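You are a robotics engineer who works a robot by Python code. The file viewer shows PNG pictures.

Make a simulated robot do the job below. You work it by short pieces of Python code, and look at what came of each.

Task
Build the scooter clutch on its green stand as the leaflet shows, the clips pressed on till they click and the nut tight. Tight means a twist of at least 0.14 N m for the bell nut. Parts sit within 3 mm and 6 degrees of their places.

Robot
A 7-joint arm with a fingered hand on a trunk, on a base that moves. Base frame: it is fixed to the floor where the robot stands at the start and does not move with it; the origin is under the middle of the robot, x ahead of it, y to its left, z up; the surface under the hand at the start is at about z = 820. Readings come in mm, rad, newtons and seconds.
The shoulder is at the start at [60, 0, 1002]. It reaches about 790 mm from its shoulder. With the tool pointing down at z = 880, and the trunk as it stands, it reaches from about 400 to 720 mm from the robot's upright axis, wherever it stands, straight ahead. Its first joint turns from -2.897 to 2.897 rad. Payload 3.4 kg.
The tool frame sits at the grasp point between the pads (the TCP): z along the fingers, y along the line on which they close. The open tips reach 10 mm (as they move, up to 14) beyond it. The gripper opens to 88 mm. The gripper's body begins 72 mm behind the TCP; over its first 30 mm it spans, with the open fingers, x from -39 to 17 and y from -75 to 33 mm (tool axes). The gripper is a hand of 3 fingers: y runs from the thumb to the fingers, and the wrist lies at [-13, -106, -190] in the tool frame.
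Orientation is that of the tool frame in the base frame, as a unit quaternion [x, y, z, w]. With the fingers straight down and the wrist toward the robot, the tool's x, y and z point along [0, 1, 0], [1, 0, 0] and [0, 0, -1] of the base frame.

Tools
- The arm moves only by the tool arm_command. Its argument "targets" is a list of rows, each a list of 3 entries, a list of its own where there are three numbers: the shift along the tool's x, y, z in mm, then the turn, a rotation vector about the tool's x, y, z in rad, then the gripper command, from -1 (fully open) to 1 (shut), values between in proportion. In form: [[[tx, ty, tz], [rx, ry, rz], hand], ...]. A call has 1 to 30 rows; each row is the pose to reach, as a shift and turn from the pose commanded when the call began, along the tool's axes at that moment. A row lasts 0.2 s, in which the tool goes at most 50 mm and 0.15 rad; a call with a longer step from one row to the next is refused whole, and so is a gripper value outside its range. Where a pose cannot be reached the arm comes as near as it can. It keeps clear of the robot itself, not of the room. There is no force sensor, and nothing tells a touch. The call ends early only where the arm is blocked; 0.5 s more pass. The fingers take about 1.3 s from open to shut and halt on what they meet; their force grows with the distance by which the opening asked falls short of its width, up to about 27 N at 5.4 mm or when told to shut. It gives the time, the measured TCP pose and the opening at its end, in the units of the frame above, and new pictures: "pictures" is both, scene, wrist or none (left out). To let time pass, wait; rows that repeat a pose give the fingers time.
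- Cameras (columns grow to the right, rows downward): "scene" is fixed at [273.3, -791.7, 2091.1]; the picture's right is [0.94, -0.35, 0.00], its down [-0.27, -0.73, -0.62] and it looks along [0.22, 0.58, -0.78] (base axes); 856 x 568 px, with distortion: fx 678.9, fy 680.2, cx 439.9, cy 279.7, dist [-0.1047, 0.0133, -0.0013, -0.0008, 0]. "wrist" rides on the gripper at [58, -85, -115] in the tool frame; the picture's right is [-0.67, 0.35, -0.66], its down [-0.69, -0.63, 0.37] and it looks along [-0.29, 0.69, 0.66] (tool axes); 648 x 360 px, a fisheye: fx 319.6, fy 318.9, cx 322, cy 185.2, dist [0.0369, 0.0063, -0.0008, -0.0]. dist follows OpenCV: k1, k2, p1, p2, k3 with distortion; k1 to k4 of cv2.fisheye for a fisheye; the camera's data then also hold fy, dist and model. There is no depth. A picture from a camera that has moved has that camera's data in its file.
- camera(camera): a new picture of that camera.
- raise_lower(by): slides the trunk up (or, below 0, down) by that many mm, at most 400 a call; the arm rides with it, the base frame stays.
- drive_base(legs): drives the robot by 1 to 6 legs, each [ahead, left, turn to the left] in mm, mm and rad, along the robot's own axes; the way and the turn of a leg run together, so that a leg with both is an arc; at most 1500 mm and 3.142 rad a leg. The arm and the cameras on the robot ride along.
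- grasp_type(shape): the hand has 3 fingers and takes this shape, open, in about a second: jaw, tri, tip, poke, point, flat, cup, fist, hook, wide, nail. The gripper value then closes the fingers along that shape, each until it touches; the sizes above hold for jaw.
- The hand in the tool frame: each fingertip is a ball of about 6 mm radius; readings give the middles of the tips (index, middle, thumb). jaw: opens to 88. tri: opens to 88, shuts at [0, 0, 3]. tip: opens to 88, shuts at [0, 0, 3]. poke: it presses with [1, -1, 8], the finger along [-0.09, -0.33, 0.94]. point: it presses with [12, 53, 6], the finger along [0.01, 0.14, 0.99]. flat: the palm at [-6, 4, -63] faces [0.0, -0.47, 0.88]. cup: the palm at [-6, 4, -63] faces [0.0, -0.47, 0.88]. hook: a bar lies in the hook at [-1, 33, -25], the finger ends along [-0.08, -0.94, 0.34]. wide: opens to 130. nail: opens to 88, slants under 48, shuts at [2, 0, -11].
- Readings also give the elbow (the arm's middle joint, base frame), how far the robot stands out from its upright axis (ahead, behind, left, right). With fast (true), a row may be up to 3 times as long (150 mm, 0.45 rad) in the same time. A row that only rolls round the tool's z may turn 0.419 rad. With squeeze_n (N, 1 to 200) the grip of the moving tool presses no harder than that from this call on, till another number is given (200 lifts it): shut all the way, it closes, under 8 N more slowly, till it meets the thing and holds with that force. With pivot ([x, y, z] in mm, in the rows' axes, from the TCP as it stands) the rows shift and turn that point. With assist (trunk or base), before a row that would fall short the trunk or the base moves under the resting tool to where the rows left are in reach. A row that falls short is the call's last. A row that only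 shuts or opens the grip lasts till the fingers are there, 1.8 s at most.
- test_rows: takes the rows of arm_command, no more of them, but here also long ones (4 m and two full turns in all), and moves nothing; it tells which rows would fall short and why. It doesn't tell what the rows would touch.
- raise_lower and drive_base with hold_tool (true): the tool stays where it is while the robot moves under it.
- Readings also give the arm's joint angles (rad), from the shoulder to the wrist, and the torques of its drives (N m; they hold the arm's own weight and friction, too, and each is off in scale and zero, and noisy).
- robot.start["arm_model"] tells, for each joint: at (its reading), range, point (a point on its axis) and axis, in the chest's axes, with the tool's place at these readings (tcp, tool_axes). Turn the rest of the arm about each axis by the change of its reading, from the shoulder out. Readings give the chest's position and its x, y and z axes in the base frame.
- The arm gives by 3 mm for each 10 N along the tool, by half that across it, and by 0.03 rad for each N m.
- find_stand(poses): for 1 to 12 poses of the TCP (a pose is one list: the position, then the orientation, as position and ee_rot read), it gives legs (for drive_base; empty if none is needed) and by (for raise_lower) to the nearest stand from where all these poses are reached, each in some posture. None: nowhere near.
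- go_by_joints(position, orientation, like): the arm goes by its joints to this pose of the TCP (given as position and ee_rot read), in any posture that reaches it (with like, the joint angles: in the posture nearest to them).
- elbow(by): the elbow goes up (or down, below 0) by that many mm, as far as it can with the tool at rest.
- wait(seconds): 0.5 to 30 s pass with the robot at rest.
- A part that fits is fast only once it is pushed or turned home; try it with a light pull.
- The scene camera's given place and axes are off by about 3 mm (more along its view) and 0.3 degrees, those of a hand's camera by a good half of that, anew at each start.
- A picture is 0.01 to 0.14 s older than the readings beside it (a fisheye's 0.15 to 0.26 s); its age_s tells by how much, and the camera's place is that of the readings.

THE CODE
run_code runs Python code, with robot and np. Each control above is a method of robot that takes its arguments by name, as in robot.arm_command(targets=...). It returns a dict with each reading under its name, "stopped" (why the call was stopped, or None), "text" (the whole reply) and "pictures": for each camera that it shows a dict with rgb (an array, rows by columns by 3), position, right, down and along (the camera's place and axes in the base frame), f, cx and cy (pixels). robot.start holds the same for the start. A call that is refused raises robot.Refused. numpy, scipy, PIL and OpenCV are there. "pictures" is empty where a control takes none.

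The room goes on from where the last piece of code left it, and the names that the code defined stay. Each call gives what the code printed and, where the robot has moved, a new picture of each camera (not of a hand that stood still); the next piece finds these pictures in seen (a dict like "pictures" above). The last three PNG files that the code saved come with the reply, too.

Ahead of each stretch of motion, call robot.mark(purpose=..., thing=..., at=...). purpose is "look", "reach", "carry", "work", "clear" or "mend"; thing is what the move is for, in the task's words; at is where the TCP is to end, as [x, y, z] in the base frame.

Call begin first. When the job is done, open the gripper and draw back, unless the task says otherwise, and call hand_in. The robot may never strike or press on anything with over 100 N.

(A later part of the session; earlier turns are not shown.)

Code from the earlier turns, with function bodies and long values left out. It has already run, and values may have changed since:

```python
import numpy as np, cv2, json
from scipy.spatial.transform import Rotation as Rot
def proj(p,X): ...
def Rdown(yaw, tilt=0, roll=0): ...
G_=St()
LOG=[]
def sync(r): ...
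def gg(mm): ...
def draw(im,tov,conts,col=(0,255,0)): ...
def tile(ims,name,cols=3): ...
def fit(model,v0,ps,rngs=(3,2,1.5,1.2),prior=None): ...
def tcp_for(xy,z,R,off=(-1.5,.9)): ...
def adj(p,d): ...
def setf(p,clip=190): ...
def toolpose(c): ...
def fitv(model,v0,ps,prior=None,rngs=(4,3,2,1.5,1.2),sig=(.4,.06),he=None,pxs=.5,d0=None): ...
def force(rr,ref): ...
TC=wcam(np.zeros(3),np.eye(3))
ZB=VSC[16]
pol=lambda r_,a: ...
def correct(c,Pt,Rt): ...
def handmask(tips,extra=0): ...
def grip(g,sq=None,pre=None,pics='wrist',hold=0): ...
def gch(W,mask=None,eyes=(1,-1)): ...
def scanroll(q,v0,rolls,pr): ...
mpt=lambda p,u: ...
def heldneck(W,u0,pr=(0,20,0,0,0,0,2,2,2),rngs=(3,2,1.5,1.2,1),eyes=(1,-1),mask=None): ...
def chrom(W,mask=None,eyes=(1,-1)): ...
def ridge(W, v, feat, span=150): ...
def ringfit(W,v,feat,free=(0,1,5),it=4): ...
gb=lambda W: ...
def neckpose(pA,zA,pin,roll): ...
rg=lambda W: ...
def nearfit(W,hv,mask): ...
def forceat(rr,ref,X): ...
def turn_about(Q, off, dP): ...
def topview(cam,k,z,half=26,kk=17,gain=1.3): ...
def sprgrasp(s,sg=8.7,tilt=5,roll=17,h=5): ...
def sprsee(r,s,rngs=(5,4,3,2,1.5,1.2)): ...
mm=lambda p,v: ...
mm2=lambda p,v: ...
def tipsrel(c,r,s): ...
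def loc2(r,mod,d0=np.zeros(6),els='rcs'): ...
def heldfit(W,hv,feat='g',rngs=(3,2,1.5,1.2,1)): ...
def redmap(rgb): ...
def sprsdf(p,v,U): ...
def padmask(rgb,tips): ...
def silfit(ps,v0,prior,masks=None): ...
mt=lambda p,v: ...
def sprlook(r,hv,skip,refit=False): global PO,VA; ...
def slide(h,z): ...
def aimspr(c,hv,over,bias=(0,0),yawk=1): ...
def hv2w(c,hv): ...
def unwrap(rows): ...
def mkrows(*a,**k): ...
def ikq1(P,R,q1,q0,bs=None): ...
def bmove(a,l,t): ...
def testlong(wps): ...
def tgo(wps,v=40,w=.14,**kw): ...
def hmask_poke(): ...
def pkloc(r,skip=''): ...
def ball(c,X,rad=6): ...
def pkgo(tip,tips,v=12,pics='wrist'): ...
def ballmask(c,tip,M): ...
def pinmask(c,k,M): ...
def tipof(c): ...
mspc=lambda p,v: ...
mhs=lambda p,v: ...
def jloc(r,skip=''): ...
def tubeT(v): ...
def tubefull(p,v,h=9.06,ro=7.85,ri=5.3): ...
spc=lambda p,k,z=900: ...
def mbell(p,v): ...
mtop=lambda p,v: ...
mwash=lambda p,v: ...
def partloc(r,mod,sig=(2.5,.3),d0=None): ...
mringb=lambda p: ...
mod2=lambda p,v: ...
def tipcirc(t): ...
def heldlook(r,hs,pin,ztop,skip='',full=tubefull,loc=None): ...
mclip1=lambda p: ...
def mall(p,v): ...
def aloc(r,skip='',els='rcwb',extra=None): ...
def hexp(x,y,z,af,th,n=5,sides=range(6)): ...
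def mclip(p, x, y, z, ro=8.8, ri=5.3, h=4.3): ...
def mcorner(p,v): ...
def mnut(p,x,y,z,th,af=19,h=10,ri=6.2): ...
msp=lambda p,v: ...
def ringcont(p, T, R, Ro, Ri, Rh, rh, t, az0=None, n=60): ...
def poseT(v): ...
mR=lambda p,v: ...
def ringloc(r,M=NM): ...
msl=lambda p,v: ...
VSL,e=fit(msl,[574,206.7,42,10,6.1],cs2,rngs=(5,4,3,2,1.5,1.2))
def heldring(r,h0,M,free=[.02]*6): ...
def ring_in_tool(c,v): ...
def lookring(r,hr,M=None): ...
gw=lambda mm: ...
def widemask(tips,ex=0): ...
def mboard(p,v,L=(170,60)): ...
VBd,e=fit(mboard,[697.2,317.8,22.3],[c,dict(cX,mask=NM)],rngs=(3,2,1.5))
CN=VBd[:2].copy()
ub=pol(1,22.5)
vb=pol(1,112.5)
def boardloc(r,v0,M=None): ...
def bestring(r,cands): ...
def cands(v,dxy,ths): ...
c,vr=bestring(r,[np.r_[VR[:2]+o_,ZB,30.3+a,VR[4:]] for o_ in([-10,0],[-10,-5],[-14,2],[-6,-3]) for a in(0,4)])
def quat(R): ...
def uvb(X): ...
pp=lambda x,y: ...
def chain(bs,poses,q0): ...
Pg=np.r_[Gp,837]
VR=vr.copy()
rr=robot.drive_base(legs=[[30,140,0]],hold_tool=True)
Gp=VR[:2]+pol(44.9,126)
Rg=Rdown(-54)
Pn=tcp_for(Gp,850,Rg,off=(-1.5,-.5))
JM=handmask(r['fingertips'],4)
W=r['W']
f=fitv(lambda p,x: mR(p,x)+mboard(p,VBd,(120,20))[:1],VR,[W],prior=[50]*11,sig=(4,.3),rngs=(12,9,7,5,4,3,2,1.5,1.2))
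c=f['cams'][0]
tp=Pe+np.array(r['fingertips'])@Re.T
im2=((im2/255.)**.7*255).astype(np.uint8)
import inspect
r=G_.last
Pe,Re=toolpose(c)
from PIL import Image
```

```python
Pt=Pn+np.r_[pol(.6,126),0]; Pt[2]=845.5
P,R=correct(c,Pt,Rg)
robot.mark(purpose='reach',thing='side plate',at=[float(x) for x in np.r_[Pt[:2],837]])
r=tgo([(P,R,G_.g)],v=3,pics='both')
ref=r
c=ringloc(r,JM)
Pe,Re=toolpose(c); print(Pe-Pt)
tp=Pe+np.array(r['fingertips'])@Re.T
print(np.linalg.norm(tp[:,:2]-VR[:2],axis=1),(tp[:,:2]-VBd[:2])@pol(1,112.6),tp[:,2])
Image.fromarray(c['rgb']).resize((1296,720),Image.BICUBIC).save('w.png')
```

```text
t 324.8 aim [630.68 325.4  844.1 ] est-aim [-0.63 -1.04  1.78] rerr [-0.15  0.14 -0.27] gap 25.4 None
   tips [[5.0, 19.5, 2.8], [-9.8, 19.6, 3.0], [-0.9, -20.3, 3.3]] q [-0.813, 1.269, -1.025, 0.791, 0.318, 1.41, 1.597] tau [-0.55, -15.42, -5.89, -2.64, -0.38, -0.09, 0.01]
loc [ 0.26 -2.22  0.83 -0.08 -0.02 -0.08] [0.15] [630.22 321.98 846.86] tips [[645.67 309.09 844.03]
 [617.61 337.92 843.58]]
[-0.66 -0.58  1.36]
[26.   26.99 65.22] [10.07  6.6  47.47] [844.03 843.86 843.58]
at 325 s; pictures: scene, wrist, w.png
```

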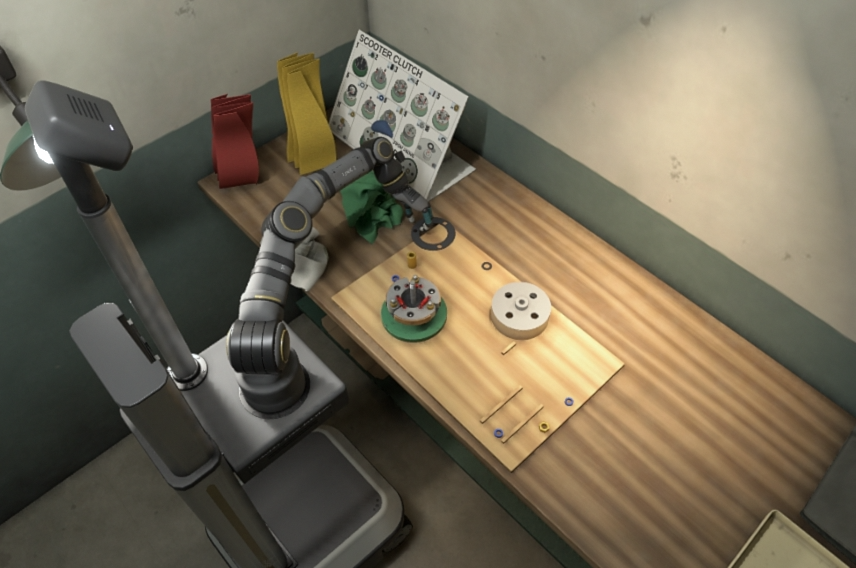

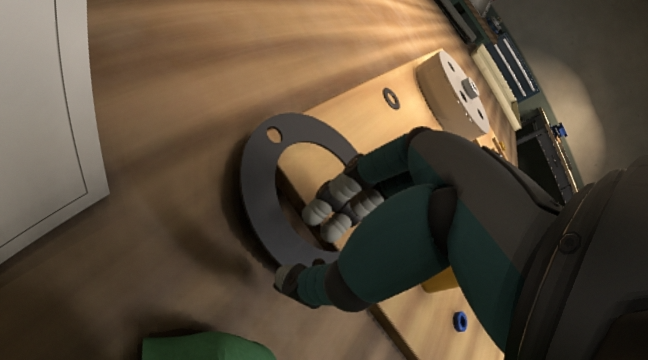

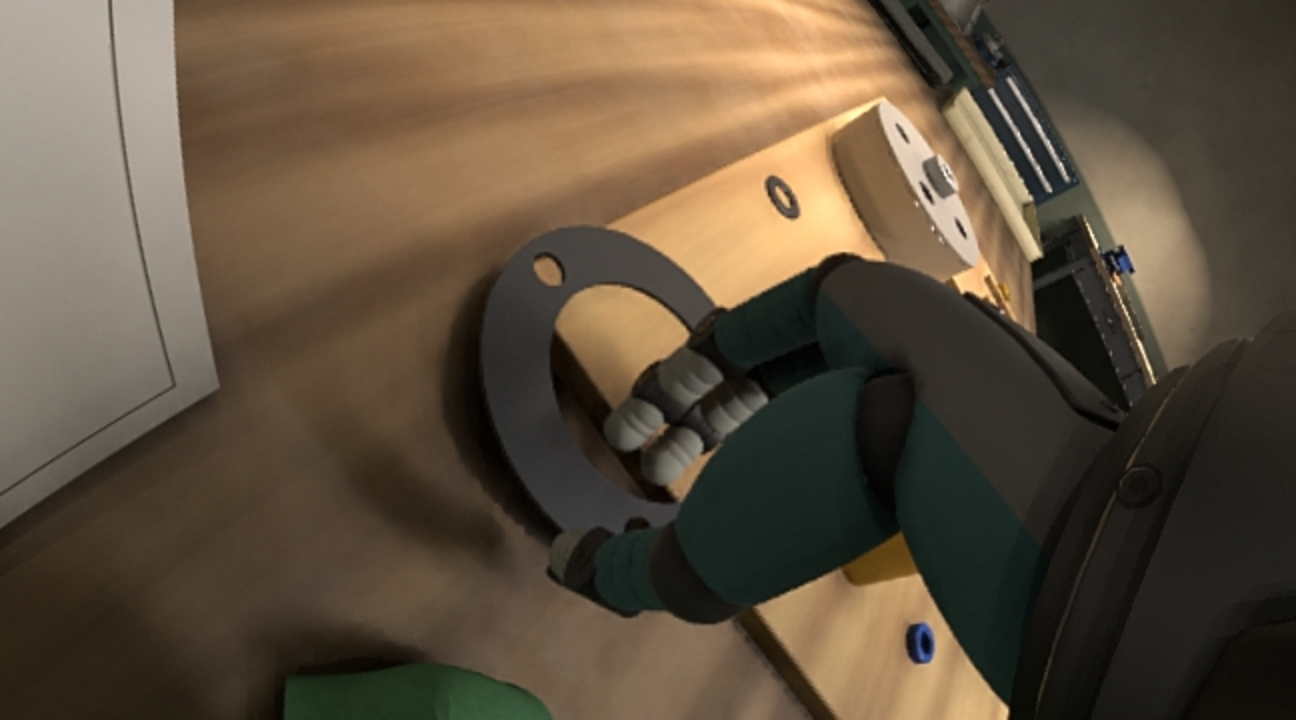

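```python
P=G_.P+np.array([0.2,0.3,837.0-Pe[2]])
r=tgo([(P,G_.R,G_.g)],v=3,pics='wrist')
print(force(r,ref))
c=ringloc(r,JM)
Pe,Re=toolpose(c)
tp=Pe+np.array(r['fingertips'])@Re.T
print(np.linalg.norm(tp[:,:2]-VR[:2],axis=1),(tp[:,:2]-VBd[:2])@pol(1,112.6),tp[:,2])
Image.fromarray(c['rgb']).resize((1296,720),Image.BICUBIC).save('w.png')
```

```text
t 326.3 aim [630.63 325.28 834.96] est-aim [ 0.71 -0.16  0.6 ] rerr [-0.13  0.19 -0.16] gap 25.5 None
   tips [[5.0, 19.5, 2.8], [-9.8, 19.6, 3.0], [-0.9, -20.3, 3.3]] q [-0.81, 1.286, -1.018, 0.787, 0.321, 1.398, 1.607] tau [0.05, -15.22, -5.71, -2.88, -0.35, -0.06, 0.04]
[-0.27  0.21  0.53]
loc [-1.11 -2.16  1.4  -0.16 -0.06 -0.17] [0.23] [630.04 322.64 837.25] tips [[645.47 309.71 834.45]
 [617.45 338.59 833.93]]
[26.65 27.53 65.85] [10.73  7.27 48.15] [834.45 834.3  833.93]
at 326 s; pictures: scene, wrist, w.png
```

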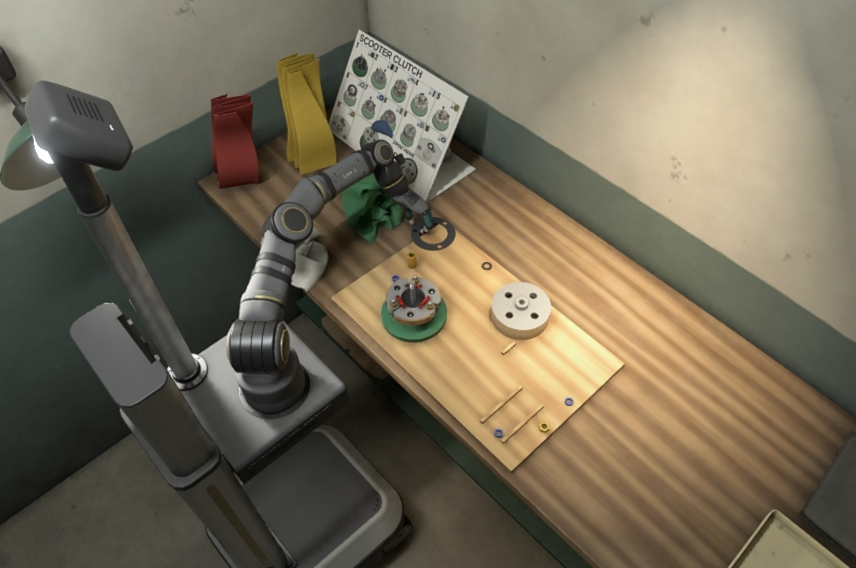

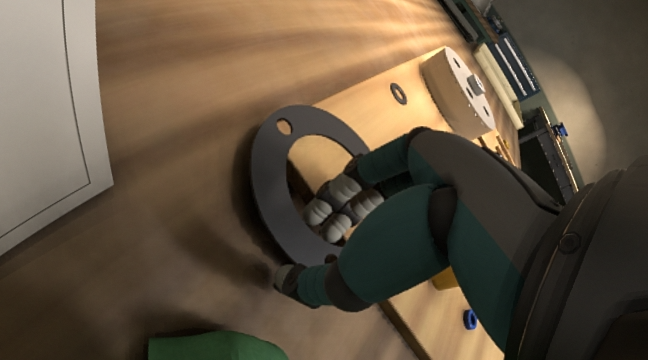

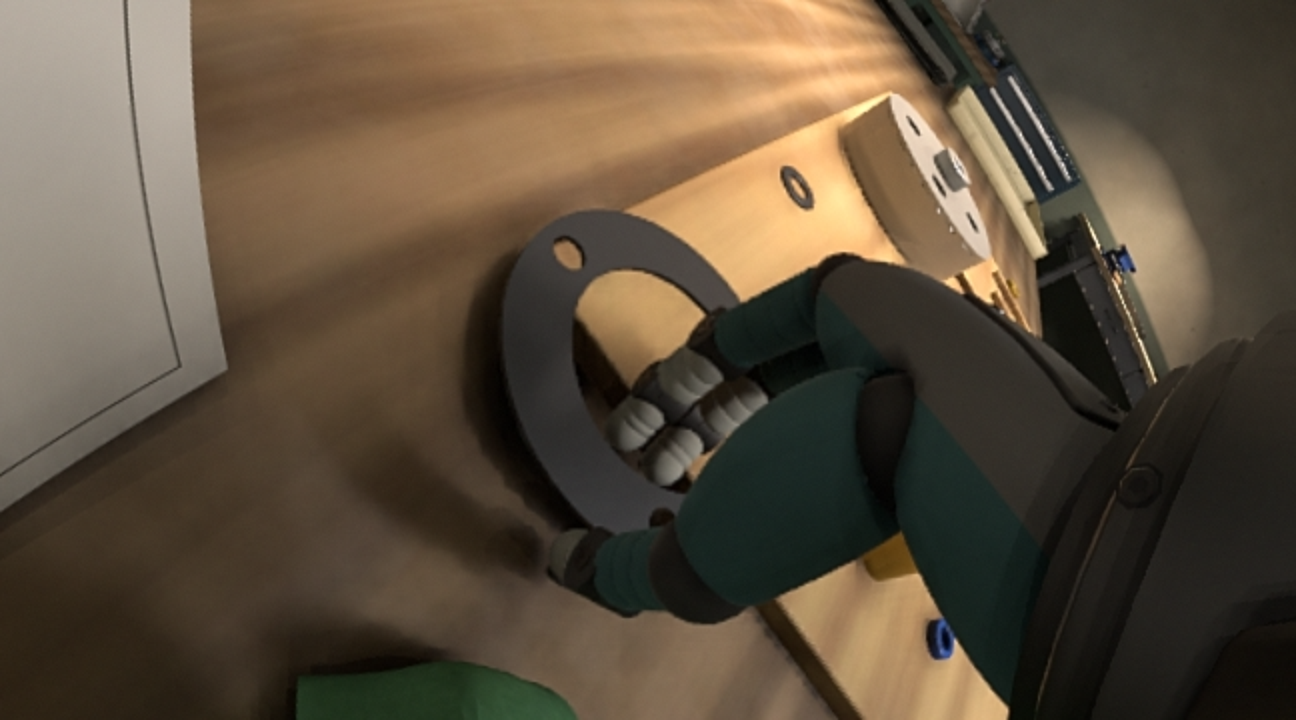

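```python
r=grip(1,sq=7.5,hold=1)
c=r['W']; c['mask']=JM
Image.fromarray(c['rgb']).resize((1296,720),Image.BICUBIC).save('w.png')
hr0=ring_in_tool(ringloc(r,JM),VR); print(hr0)
q,v=lookring(r,hr0,JM)
print(force(r,ref))
```

```text
t 327.5 gap 14.1 tips [[5.0, 13.7, 3.8], [-10.5, 14.6, 3.4], [0.3, -13.9, 2.5]] None
loc [-0.56 -1.85  1.2  -0.13 -0.01 -0.01] [0.21] [631.09 323.16 836.76] tips [[643.16 314.99 832.94]
 [623.17 334.59 834.27]]
[45.36 -1.95 -3.46 83.6   0.17 -0.03]
ring [44.89 -1.89 -3.03 83.51  0.13  0.16] 52.95173644898803 far/near [[100.3, -1.9, -3.2], [-10.5, -1.9, -2.9]]
[ 0.01  0.22 -0.26]
at 328 s; pictures: scene, wrist, w.png
```

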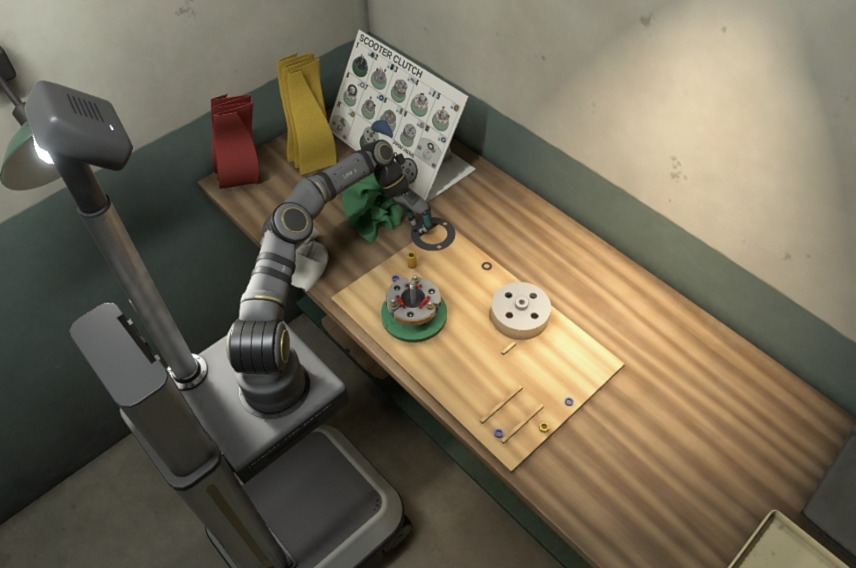

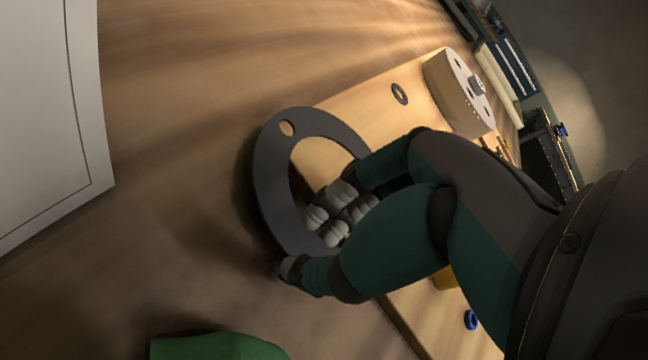

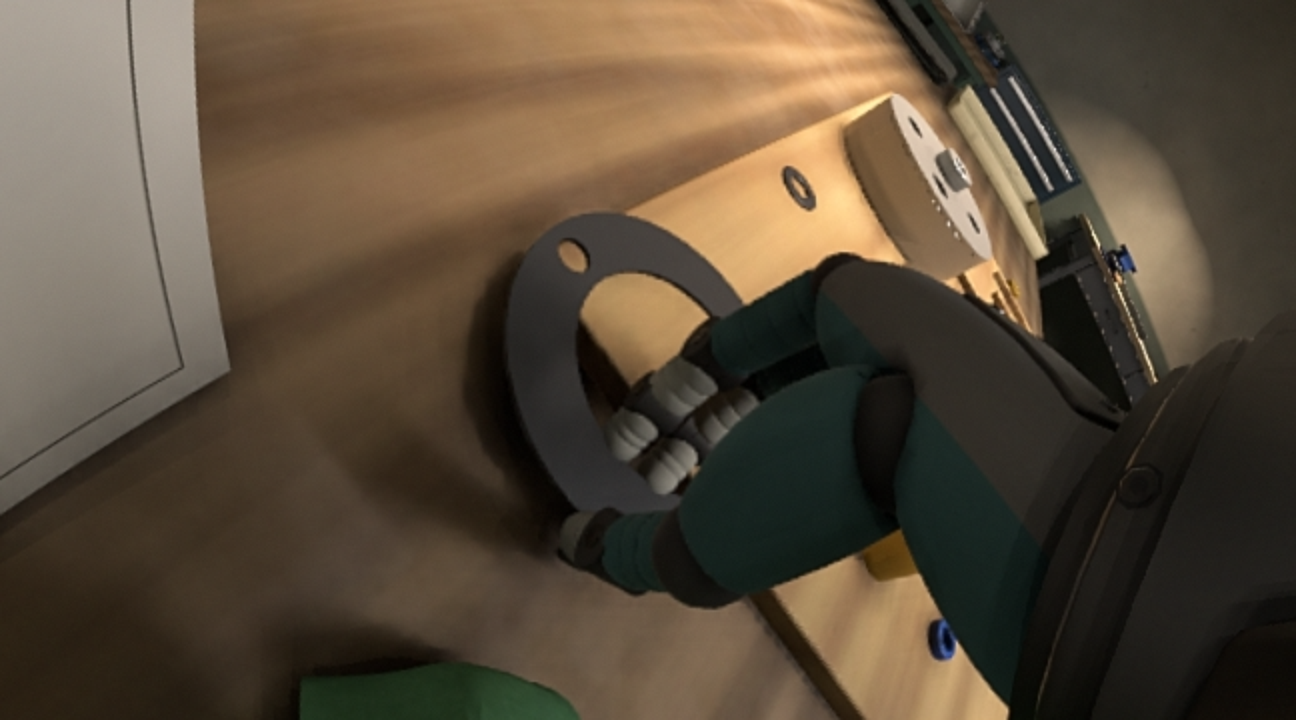

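```python
r2=robot.camera(camera='wrist')
print({k:r2[k] for k in r2 if k in('finger_gap','fingertips','clock')})
im=r2['pictures']['wrist']['rgb']
a=LOG[-2]['pictures']['wrist']['rgb']
def crop(im,x0=250,y0=170,w=130,h=130,k=6,gm=.6):
    z=cv2.resize(np.ascontiguousarray(im[y0:y0+h,x0:x0+w]),None,fx=k,fy=k,interpolation=cv2.INTER_CUBIC)
    return ((z/255.)**gm*255).astype(np.uint8)
Image.fromarray(np.hstack([crop(a),crop(im)])).save('z.png')
print(proj(TC,np.array(r['fingertips'])),proj(TC,np.array(LOG[-2]['fingertips'])))
```

```text
{}
[[306.16 219.49]
 [327.33 237.06]
 [292.37 266.7 ]] [[311.56 211.18]
 [330.09 229.25]
 [287.57 279.44]]
at 328 s; pictures: z.png
```

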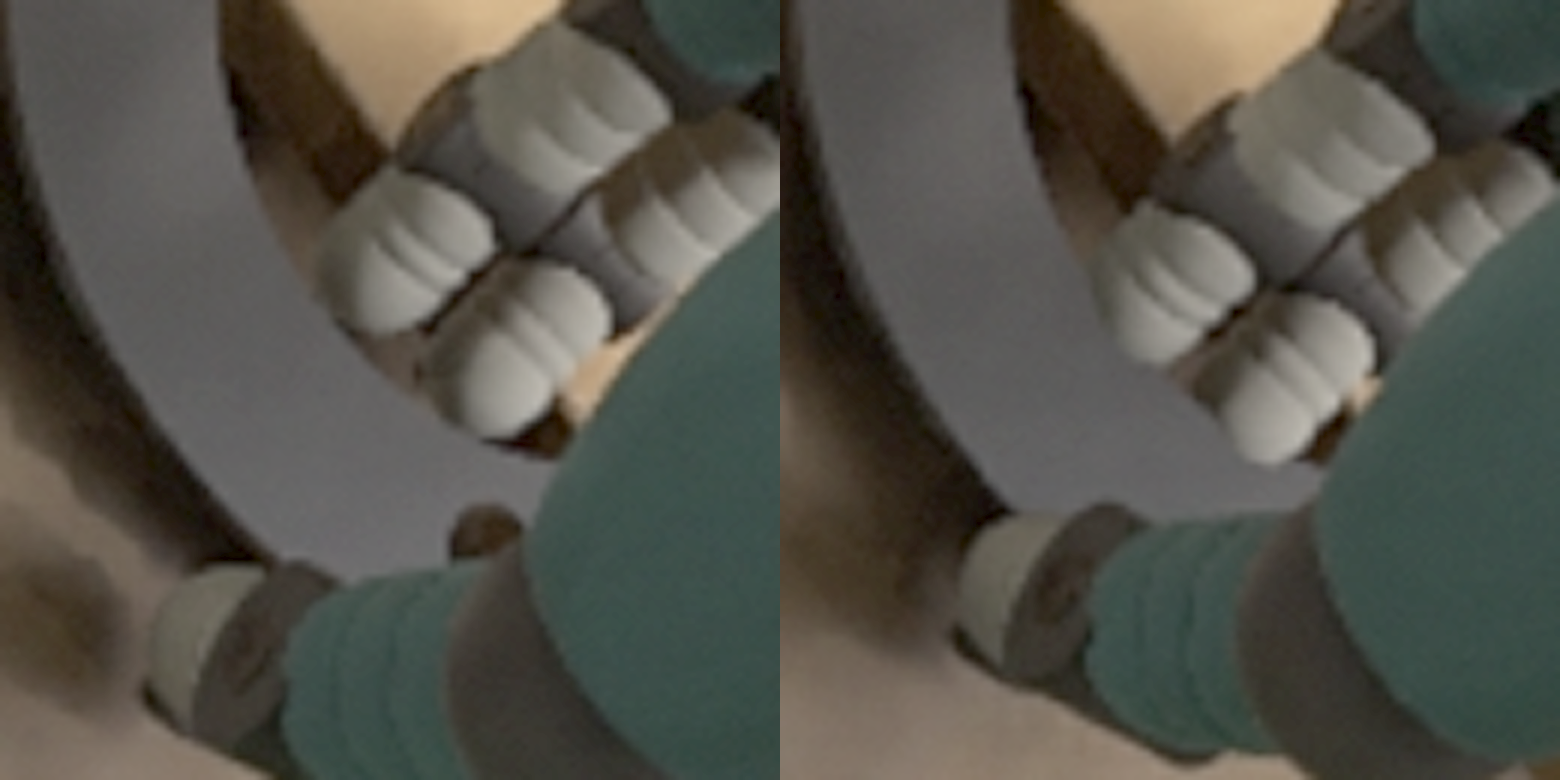

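```python
prev=None
for i,x in enumerate(LOG):
    if 'finger_gap' in x:
        t=np.array(x['fingertips']); 
        if prev is None or abs(x['finger_gap']-prev)>1.5: print(i,'%.0f'%x['clock'],x['finger_gap'],x['fingertips'],round((t[0,1]+t[1,1])/2-t[2,1],1))
        prev=x['finger_gap']
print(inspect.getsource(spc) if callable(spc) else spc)
```

```text
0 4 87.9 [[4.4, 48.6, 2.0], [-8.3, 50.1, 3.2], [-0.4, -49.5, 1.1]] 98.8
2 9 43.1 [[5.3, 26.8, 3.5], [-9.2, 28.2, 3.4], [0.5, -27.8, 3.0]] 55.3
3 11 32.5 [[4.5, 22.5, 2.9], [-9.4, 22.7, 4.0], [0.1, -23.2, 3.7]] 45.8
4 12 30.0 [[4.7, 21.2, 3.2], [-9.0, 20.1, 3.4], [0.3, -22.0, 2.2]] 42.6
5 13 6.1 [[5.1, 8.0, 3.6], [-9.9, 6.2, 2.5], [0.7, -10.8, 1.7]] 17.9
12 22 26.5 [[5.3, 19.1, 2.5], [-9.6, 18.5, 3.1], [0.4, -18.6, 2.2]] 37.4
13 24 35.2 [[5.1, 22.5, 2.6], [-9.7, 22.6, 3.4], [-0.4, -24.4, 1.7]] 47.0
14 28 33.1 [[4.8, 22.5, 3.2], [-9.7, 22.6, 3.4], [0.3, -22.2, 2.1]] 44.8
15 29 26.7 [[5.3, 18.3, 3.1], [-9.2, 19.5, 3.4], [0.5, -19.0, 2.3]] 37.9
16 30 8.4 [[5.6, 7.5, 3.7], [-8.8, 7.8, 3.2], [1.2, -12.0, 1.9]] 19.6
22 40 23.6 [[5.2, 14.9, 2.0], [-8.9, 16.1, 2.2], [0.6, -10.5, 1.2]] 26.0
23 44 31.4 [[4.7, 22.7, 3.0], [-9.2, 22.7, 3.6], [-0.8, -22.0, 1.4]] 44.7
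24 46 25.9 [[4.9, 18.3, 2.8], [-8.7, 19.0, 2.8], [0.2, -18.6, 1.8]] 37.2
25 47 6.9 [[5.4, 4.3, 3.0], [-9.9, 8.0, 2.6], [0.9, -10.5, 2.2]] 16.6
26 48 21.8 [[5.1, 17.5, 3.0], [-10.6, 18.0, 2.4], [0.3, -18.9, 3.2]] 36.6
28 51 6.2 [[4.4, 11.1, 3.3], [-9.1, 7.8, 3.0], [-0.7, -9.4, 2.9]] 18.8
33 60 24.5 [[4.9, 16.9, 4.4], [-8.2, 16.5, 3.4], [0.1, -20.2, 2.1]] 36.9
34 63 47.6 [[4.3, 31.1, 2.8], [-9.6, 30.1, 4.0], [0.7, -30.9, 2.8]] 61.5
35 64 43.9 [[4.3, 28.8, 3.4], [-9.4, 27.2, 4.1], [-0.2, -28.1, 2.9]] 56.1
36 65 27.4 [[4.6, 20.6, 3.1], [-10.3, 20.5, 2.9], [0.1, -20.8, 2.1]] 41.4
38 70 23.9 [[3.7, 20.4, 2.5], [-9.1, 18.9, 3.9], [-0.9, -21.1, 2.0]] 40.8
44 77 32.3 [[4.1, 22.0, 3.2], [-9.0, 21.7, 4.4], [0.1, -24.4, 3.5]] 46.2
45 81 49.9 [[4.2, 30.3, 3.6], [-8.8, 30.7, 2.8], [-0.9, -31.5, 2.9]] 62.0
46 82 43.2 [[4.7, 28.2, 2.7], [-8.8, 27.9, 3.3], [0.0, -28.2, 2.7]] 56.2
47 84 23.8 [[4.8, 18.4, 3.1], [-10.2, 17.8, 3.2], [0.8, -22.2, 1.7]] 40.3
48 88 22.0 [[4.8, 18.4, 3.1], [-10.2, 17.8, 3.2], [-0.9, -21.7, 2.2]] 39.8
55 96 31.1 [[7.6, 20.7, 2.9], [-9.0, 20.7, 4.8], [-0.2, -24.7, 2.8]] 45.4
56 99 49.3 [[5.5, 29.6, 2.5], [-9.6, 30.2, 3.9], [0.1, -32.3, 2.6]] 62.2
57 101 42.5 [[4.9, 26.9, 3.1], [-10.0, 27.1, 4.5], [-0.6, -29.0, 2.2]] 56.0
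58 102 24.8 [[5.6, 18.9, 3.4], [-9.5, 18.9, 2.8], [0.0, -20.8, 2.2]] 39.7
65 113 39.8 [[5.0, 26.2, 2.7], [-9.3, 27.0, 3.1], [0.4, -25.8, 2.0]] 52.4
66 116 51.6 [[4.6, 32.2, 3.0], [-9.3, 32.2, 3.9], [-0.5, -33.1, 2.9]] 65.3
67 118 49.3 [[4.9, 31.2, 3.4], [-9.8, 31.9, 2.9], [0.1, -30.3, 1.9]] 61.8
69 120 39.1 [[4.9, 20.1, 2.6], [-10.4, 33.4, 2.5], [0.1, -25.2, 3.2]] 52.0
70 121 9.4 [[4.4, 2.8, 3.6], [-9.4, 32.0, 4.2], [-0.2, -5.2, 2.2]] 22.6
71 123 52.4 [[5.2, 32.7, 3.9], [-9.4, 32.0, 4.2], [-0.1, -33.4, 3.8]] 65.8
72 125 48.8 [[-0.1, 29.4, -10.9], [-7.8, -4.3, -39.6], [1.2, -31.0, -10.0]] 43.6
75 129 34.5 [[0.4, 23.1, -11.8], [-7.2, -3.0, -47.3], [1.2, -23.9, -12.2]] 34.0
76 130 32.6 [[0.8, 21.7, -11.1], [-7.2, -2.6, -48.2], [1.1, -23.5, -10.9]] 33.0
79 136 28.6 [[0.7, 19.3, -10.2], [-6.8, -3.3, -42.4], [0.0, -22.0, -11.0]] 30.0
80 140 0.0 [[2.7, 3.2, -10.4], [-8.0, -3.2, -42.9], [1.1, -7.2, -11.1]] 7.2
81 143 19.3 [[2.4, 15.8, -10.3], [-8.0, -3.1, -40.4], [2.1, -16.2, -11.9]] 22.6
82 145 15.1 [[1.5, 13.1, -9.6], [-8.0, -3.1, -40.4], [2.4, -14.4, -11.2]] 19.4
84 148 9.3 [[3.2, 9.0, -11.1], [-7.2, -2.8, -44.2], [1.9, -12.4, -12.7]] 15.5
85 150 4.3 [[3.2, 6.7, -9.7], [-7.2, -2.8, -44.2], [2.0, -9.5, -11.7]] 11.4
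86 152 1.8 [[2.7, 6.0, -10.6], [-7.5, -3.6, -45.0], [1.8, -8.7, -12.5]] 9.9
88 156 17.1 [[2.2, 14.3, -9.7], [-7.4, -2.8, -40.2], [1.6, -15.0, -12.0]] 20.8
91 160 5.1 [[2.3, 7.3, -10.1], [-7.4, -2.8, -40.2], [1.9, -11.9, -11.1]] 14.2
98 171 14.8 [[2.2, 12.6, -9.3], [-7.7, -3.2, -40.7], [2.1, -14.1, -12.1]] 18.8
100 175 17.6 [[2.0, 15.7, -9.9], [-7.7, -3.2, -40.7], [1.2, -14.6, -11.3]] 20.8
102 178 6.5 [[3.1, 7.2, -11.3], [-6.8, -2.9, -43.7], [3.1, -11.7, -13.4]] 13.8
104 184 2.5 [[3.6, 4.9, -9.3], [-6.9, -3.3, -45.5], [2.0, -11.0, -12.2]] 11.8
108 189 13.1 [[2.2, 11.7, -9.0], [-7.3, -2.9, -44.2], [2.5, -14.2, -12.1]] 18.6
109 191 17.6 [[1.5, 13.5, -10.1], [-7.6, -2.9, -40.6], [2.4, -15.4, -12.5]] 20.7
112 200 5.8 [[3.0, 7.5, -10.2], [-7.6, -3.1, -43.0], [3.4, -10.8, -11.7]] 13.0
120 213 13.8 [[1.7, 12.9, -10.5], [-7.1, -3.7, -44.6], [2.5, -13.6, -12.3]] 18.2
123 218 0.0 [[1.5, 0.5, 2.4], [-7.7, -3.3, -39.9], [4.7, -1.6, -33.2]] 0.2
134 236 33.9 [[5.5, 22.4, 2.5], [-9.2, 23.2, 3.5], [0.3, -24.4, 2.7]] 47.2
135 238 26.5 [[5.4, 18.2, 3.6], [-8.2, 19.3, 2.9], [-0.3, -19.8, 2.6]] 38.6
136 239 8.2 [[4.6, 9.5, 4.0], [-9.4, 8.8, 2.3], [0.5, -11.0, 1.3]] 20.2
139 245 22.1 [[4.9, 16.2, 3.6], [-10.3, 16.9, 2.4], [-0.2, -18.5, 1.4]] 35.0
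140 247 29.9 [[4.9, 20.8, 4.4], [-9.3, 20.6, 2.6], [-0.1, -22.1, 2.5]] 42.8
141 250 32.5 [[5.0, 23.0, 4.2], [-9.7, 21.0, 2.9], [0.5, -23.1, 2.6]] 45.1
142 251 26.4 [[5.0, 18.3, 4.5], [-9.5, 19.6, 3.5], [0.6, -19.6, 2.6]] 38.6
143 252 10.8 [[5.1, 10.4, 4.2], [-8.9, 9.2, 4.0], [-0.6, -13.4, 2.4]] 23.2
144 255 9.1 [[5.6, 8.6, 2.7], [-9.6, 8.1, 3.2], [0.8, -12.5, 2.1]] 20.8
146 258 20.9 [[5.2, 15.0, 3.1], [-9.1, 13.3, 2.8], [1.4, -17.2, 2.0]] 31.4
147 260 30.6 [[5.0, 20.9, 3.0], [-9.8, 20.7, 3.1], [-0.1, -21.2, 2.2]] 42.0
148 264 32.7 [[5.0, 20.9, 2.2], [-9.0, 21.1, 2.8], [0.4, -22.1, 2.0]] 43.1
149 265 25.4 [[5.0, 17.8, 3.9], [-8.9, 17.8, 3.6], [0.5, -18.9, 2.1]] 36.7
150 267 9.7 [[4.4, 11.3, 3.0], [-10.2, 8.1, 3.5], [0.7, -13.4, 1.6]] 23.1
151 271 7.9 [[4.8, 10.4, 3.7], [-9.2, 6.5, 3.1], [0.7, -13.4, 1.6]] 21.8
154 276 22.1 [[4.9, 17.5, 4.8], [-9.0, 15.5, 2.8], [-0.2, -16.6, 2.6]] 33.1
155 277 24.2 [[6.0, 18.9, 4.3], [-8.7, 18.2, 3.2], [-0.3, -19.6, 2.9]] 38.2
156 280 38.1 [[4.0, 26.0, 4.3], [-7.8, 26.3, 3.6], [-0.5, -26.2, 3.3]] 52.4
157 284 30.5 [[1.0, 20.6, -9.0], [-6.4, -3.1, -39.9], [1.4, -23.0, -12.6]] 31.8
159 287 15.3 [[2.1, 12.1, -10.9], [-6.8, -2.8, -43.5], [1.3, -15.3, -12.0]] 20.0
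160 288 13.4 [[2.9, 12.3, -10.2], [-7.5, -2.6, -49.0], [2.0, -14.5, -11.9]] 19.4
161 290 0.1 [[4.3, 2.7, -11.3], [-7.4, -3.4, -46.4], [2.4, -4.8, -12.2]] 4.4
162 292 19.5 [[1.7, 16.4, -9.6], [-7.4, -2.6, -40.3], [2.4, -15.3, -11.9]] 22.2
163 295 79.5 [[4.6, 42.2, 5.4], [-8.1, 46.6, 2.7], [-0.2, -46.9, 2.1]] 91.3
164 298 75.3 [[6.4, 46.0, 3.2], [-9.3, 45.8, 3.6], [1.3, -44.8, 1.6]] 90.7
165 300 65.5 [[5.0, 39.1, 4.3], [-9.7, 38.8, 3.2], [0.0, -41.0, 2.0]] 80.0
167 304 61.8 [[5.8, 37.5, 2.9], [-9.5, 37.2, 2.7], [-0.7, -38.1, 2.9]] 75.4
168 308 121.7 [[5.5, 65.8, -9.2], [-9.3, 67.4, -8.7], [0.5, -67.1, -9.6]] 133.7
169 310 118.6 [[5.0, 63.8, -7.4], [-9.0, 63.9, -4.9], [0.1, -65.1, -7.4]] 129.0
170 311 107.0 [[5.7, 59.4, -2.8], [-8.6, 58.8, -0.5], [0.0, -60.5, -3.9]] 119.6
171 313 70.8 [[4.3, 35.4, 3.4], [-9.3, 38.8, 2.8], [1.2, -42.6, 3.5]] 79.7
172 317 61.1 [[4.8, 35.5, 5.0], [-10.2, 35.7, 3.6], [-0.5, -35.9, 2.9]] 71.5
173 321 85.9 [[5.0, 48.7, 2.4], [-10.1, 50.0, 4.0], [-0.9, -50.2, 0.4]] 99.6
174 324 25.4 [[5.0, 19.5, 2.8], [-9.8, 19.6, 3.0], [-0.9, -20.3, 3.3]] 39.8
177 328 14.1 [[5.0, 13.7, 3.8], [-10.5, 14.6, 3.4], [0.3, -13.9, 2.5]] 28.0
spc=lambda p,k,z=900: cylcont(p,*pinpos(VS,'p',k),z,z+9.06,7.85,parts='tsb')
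at 328 s; pictures: none, as the robot has not moved
```

```python
hr1=v.copy()
robot.mark(purpose='carry',thing='side plate',at=[float(x) for x in G_.P+[0,0,8]])
r=tgo([(G_.P+[0,0,8],G_.R,1)],v=2.5,pics='wrist',squeeze_n=10)
q,v=lookring(r,hr1,JM)
print(force(r,ref))
Image.fromarray(r['W']['rgb']).resize((1296,720),Image.BICUBIC).save('w.png')
```

```text
t 329.5 aim [630.92 325.22 843.2 ] est-aim [-1.22 -0.18  1.6 ] rerr [ 0.39 -0.21 -0.13] gap 15.0 None
   tips [[6.4, 14.1, 2.8], [-8.7, 14.4, 3.2], [1.1, -13.8, 2.9]] q [-0.82, 1.264, -1.021, 0.808, 0.318, 1.396, 1.6] tau [-0.32, -15.91, -6.31, -3.06, -0.47, -0.09, -0.01]
ring [45.44 -2.23 -7.07 80.44 -0.5   4.66] 47.32958555614864 far/near [[100.7, -2.3, -11.6], [-9.8, -2.2, -2.6]]
[ 0.03  0.02 -1.18]
at 330 s; pictures: scene, wrist, w.png
```

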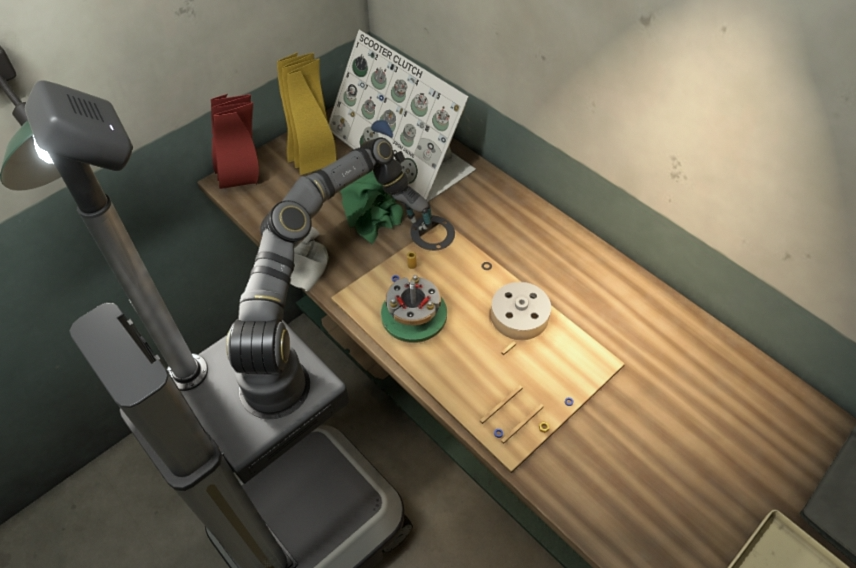

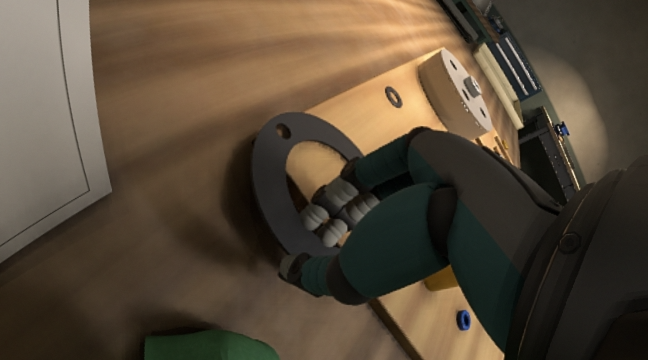

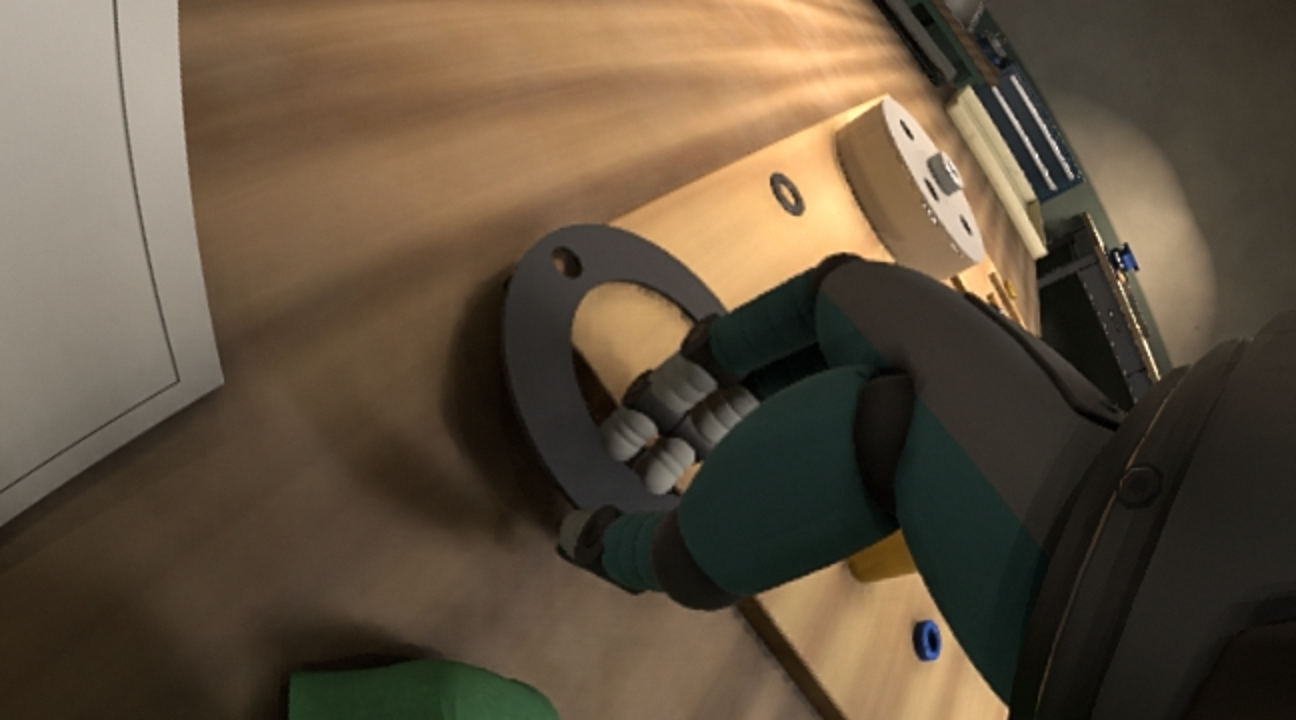

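```python
hr2=v.copy()
r=tgo([(G_.P+[0,0,8],G_.R,1)],v=2.5,pics='wrist')
q,v=lookring(r,hr2,JM)
print(force(r,ref))
Image.fromarray(r['W']['rgb']).resize((1296,720),Image.BICUBIC).save('w.png')
```

```text
t 331.5 aim [630.43 325.15 851.84] est-aim [ 0.49  0.26 -0.36] rerr [ 0.2  -0.02  0.07] gap 0.0 None
   tips [[5.4, 3.9, 2.5], [-9.2, 3.3, 2.9], [-1.2, -2.0, 1.6]] q [-0.819, 1.253, -1.023, 0.801, 0.312, 1.408, 1.595] tau [-0.34, -15.72, -5.9, -2.83, -0.38, -0.08, 0.0]
ring [ 47.72  -3.9  -19.75  83.12   0.16  -0.49] 56.77723780603589 far/near [[103.1, -3.9, -19.3], [-7.7, -3.9, -20.2]]
[ 0.04 -0.   -0.28]
at 332 s; pictures: scene, wrist, w.png
```

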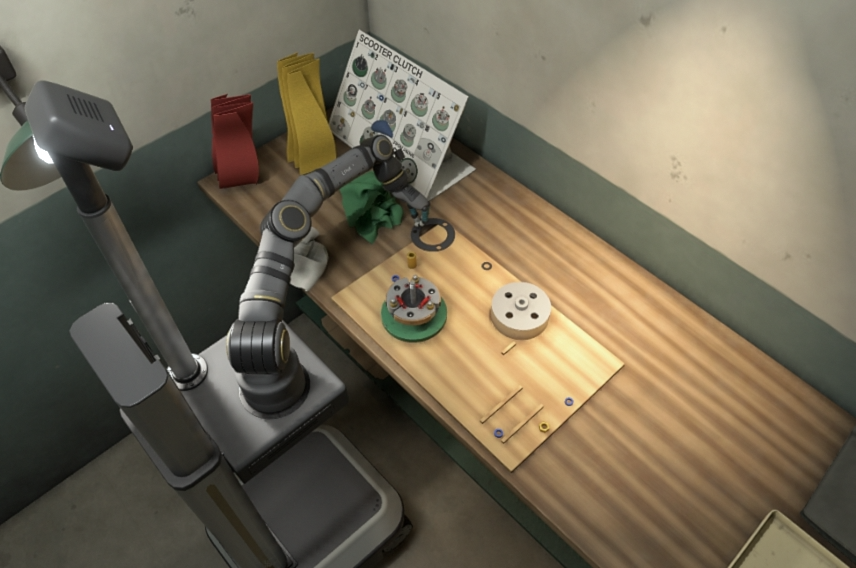

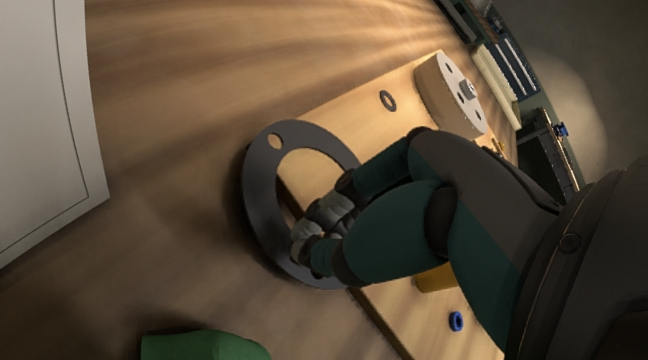

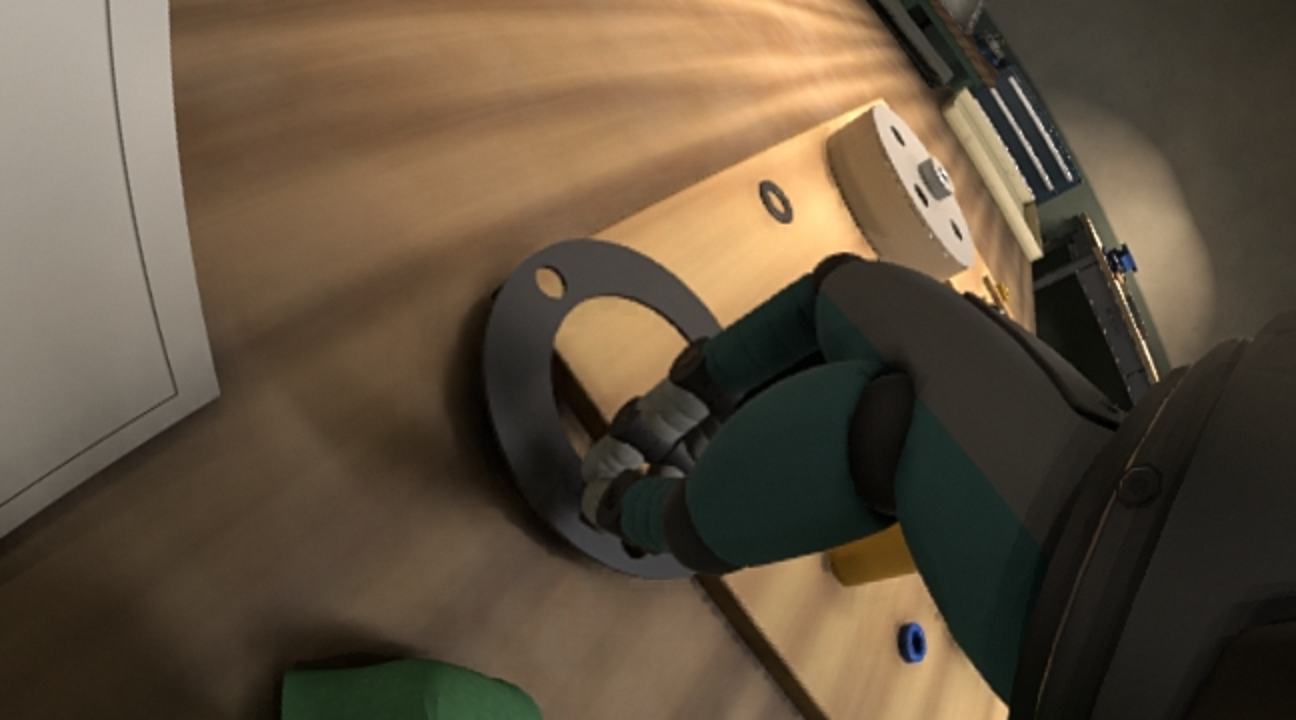

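```python
def onx(px,x):
    # intersect pixel ray with tool plane x
    from scipy.optimize import least_squares
    f=lambda v: proj(TC,np.array([[x,v[0],v[1]]]))[0]-np.array(px)
    return least_squares(f,[10,0]).x
def planeview(im,x,y0=-50,y1=60,z0=-70,z1=15,k=8,gm=.6):
    ys=np.arange(y0,y1,1/k); zs=np.arange(z0,z1,1/k); Y,Z=np.meshgrid(ys,zs)
    uv=proj(TC,np.c_[np.full(Y.size,x),Y.ravel(),Z.ravel()]).reshape(*Y.shape,2).astype(np.float32)
    o=cv2.remap(np.ascontiguousarray(im),uv[...,0],uv[...,1],cv2.INTER_CUBIC); o=((o/255.)**gm*255).astype(np.uint8)
    for y in range(y0,y1,10):
        cv2.putText(o,str(y),((y-y0)*k,12),0,.45,(255,255,0),1)
        for z in range(z0,z1,10): cv2.circle(o,((y-y0)*k,(z-z0)*k),1,(255,255,0),-1)
    for z in range(z0,z1,10): cv2.putText(o,str(z),(0,(z-z0)*k),0,.45,(255,255,0),1)
    return o,(lambda y,z:(int((y-y0)*k),int((z-z0)*k)))
outs=[]
for i in (176,177):
    x=LOG[i]; o,m=planeview(x['pictures']['wrist']['rgb'],5)
    t=np.array(x['fingertips']); cv2.circle(o,m(t[0,1],t[0,2]),48,(255,0,0),1); outs.append(o)
Image.fromarray(np.hstack(outs)).save('z.png')
print(TC['position'])
```

```text
[  58.53  -85.77 -115.46]
at 332 s; pictures: z.png
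```

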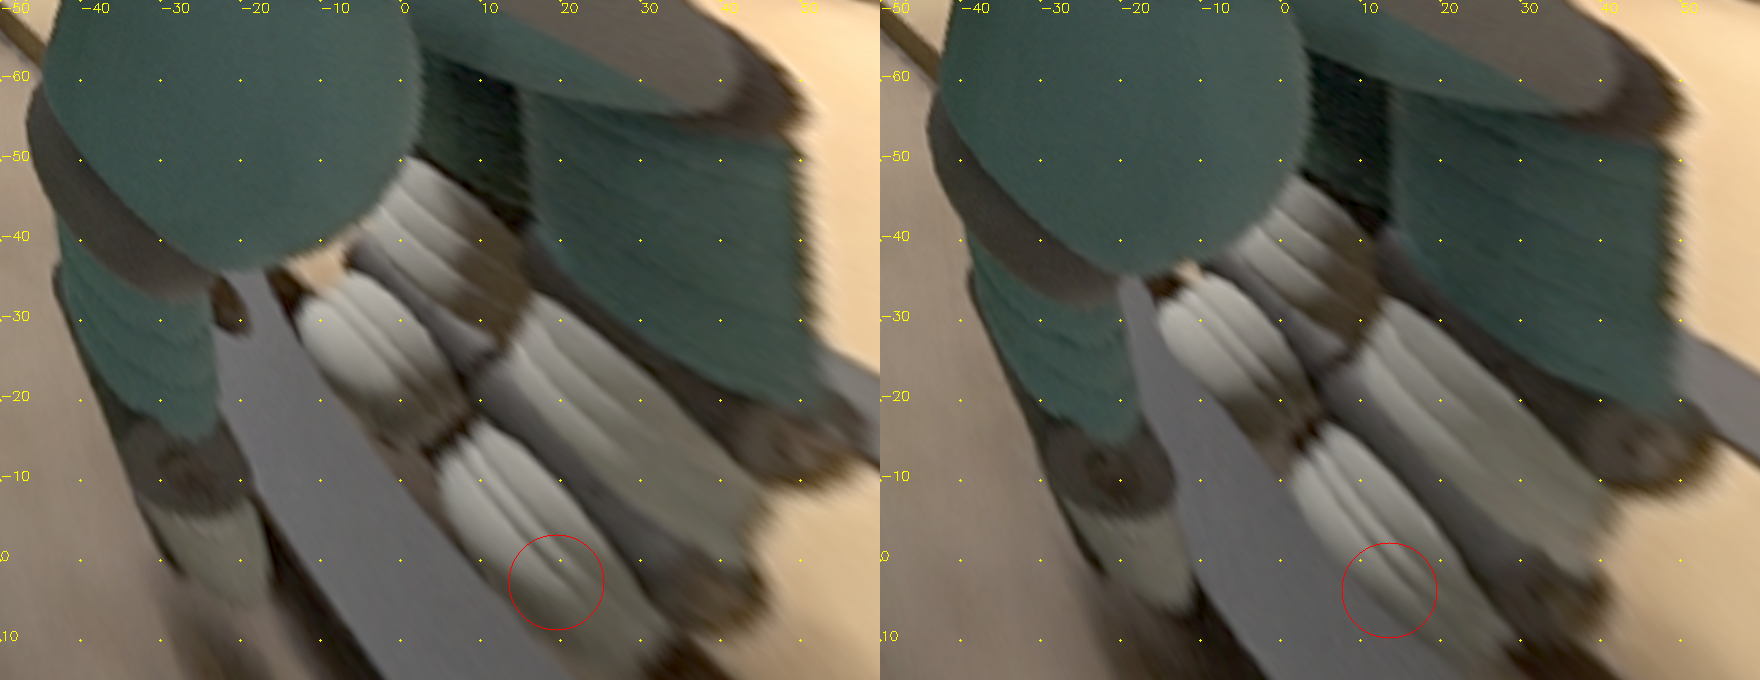

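```python
def boardloc2(r,v0,M,d0=(0,-2.,1.,0,0,0)):
    W=r['W']; W['mask']=M; setf(W,255)
    Wb=adj(W,np.array(d0,float))
    v,e=fit(mR,v0,[Wb],rngs=(8,6,4,3,2,1.5),prior=[0,0,50,0,50,50]+[50]*5)
    f=fitv(lambda p,x: mR(p,x)+mboard(p,VBd,(90,20)),v,[Wb],prior=[.02,.02,50,.02,50,50]+[50]*5,sig=(2.5,.2),rngs=(3,2,1.5,1.2)); c=f['cams'][0]; Pe,Re=toolpose(c)
    print('loc',f['d'][0],f['med'],Pe,'ring',f['v'][:4],'uv',(f['v'][:2]-CN)@ub,(f['v'][:2]-CN)@vb,'tips z',(Pe+np.array(r['fingertips'])@Re.T)[:,2]-ZB)
    im2=cv2.resize(c['rgb'],None,fx=2.4,fy=2.4,interpolation=cv2.INTER_CUBIC); im2=((im2/255.)**.7*255).astype(np.uint8); draw(im2,lambda X:(proj(c,X)+.5)*2.4-.5,mR(c,f['v'])+mboard(c,VBd)); tile([im2],'b.png',1)
    return c,f['v']
v0=VR.copy(); v0[:2]+=[0,-3]
c,VR2=boardloc2(r,v0,handmask(r['fingertips'],3))
print(VR2)
```

```text
loc [ 1.64 -0.05 -0.03 -0.02 -0.01  0.07] [0.14] [632.71 323.32 852.49] ring [657.34 283.11 833.28  28.94] uv -50.11775602671502 -18.476062166573346 tips z [16.71 16.25 17.61]
[657.34 283.11 833.28  28.94   0.    -0.01  55.45  35.15  45.58   5.46   1.47]
at 332 s; pictures: b.png
```

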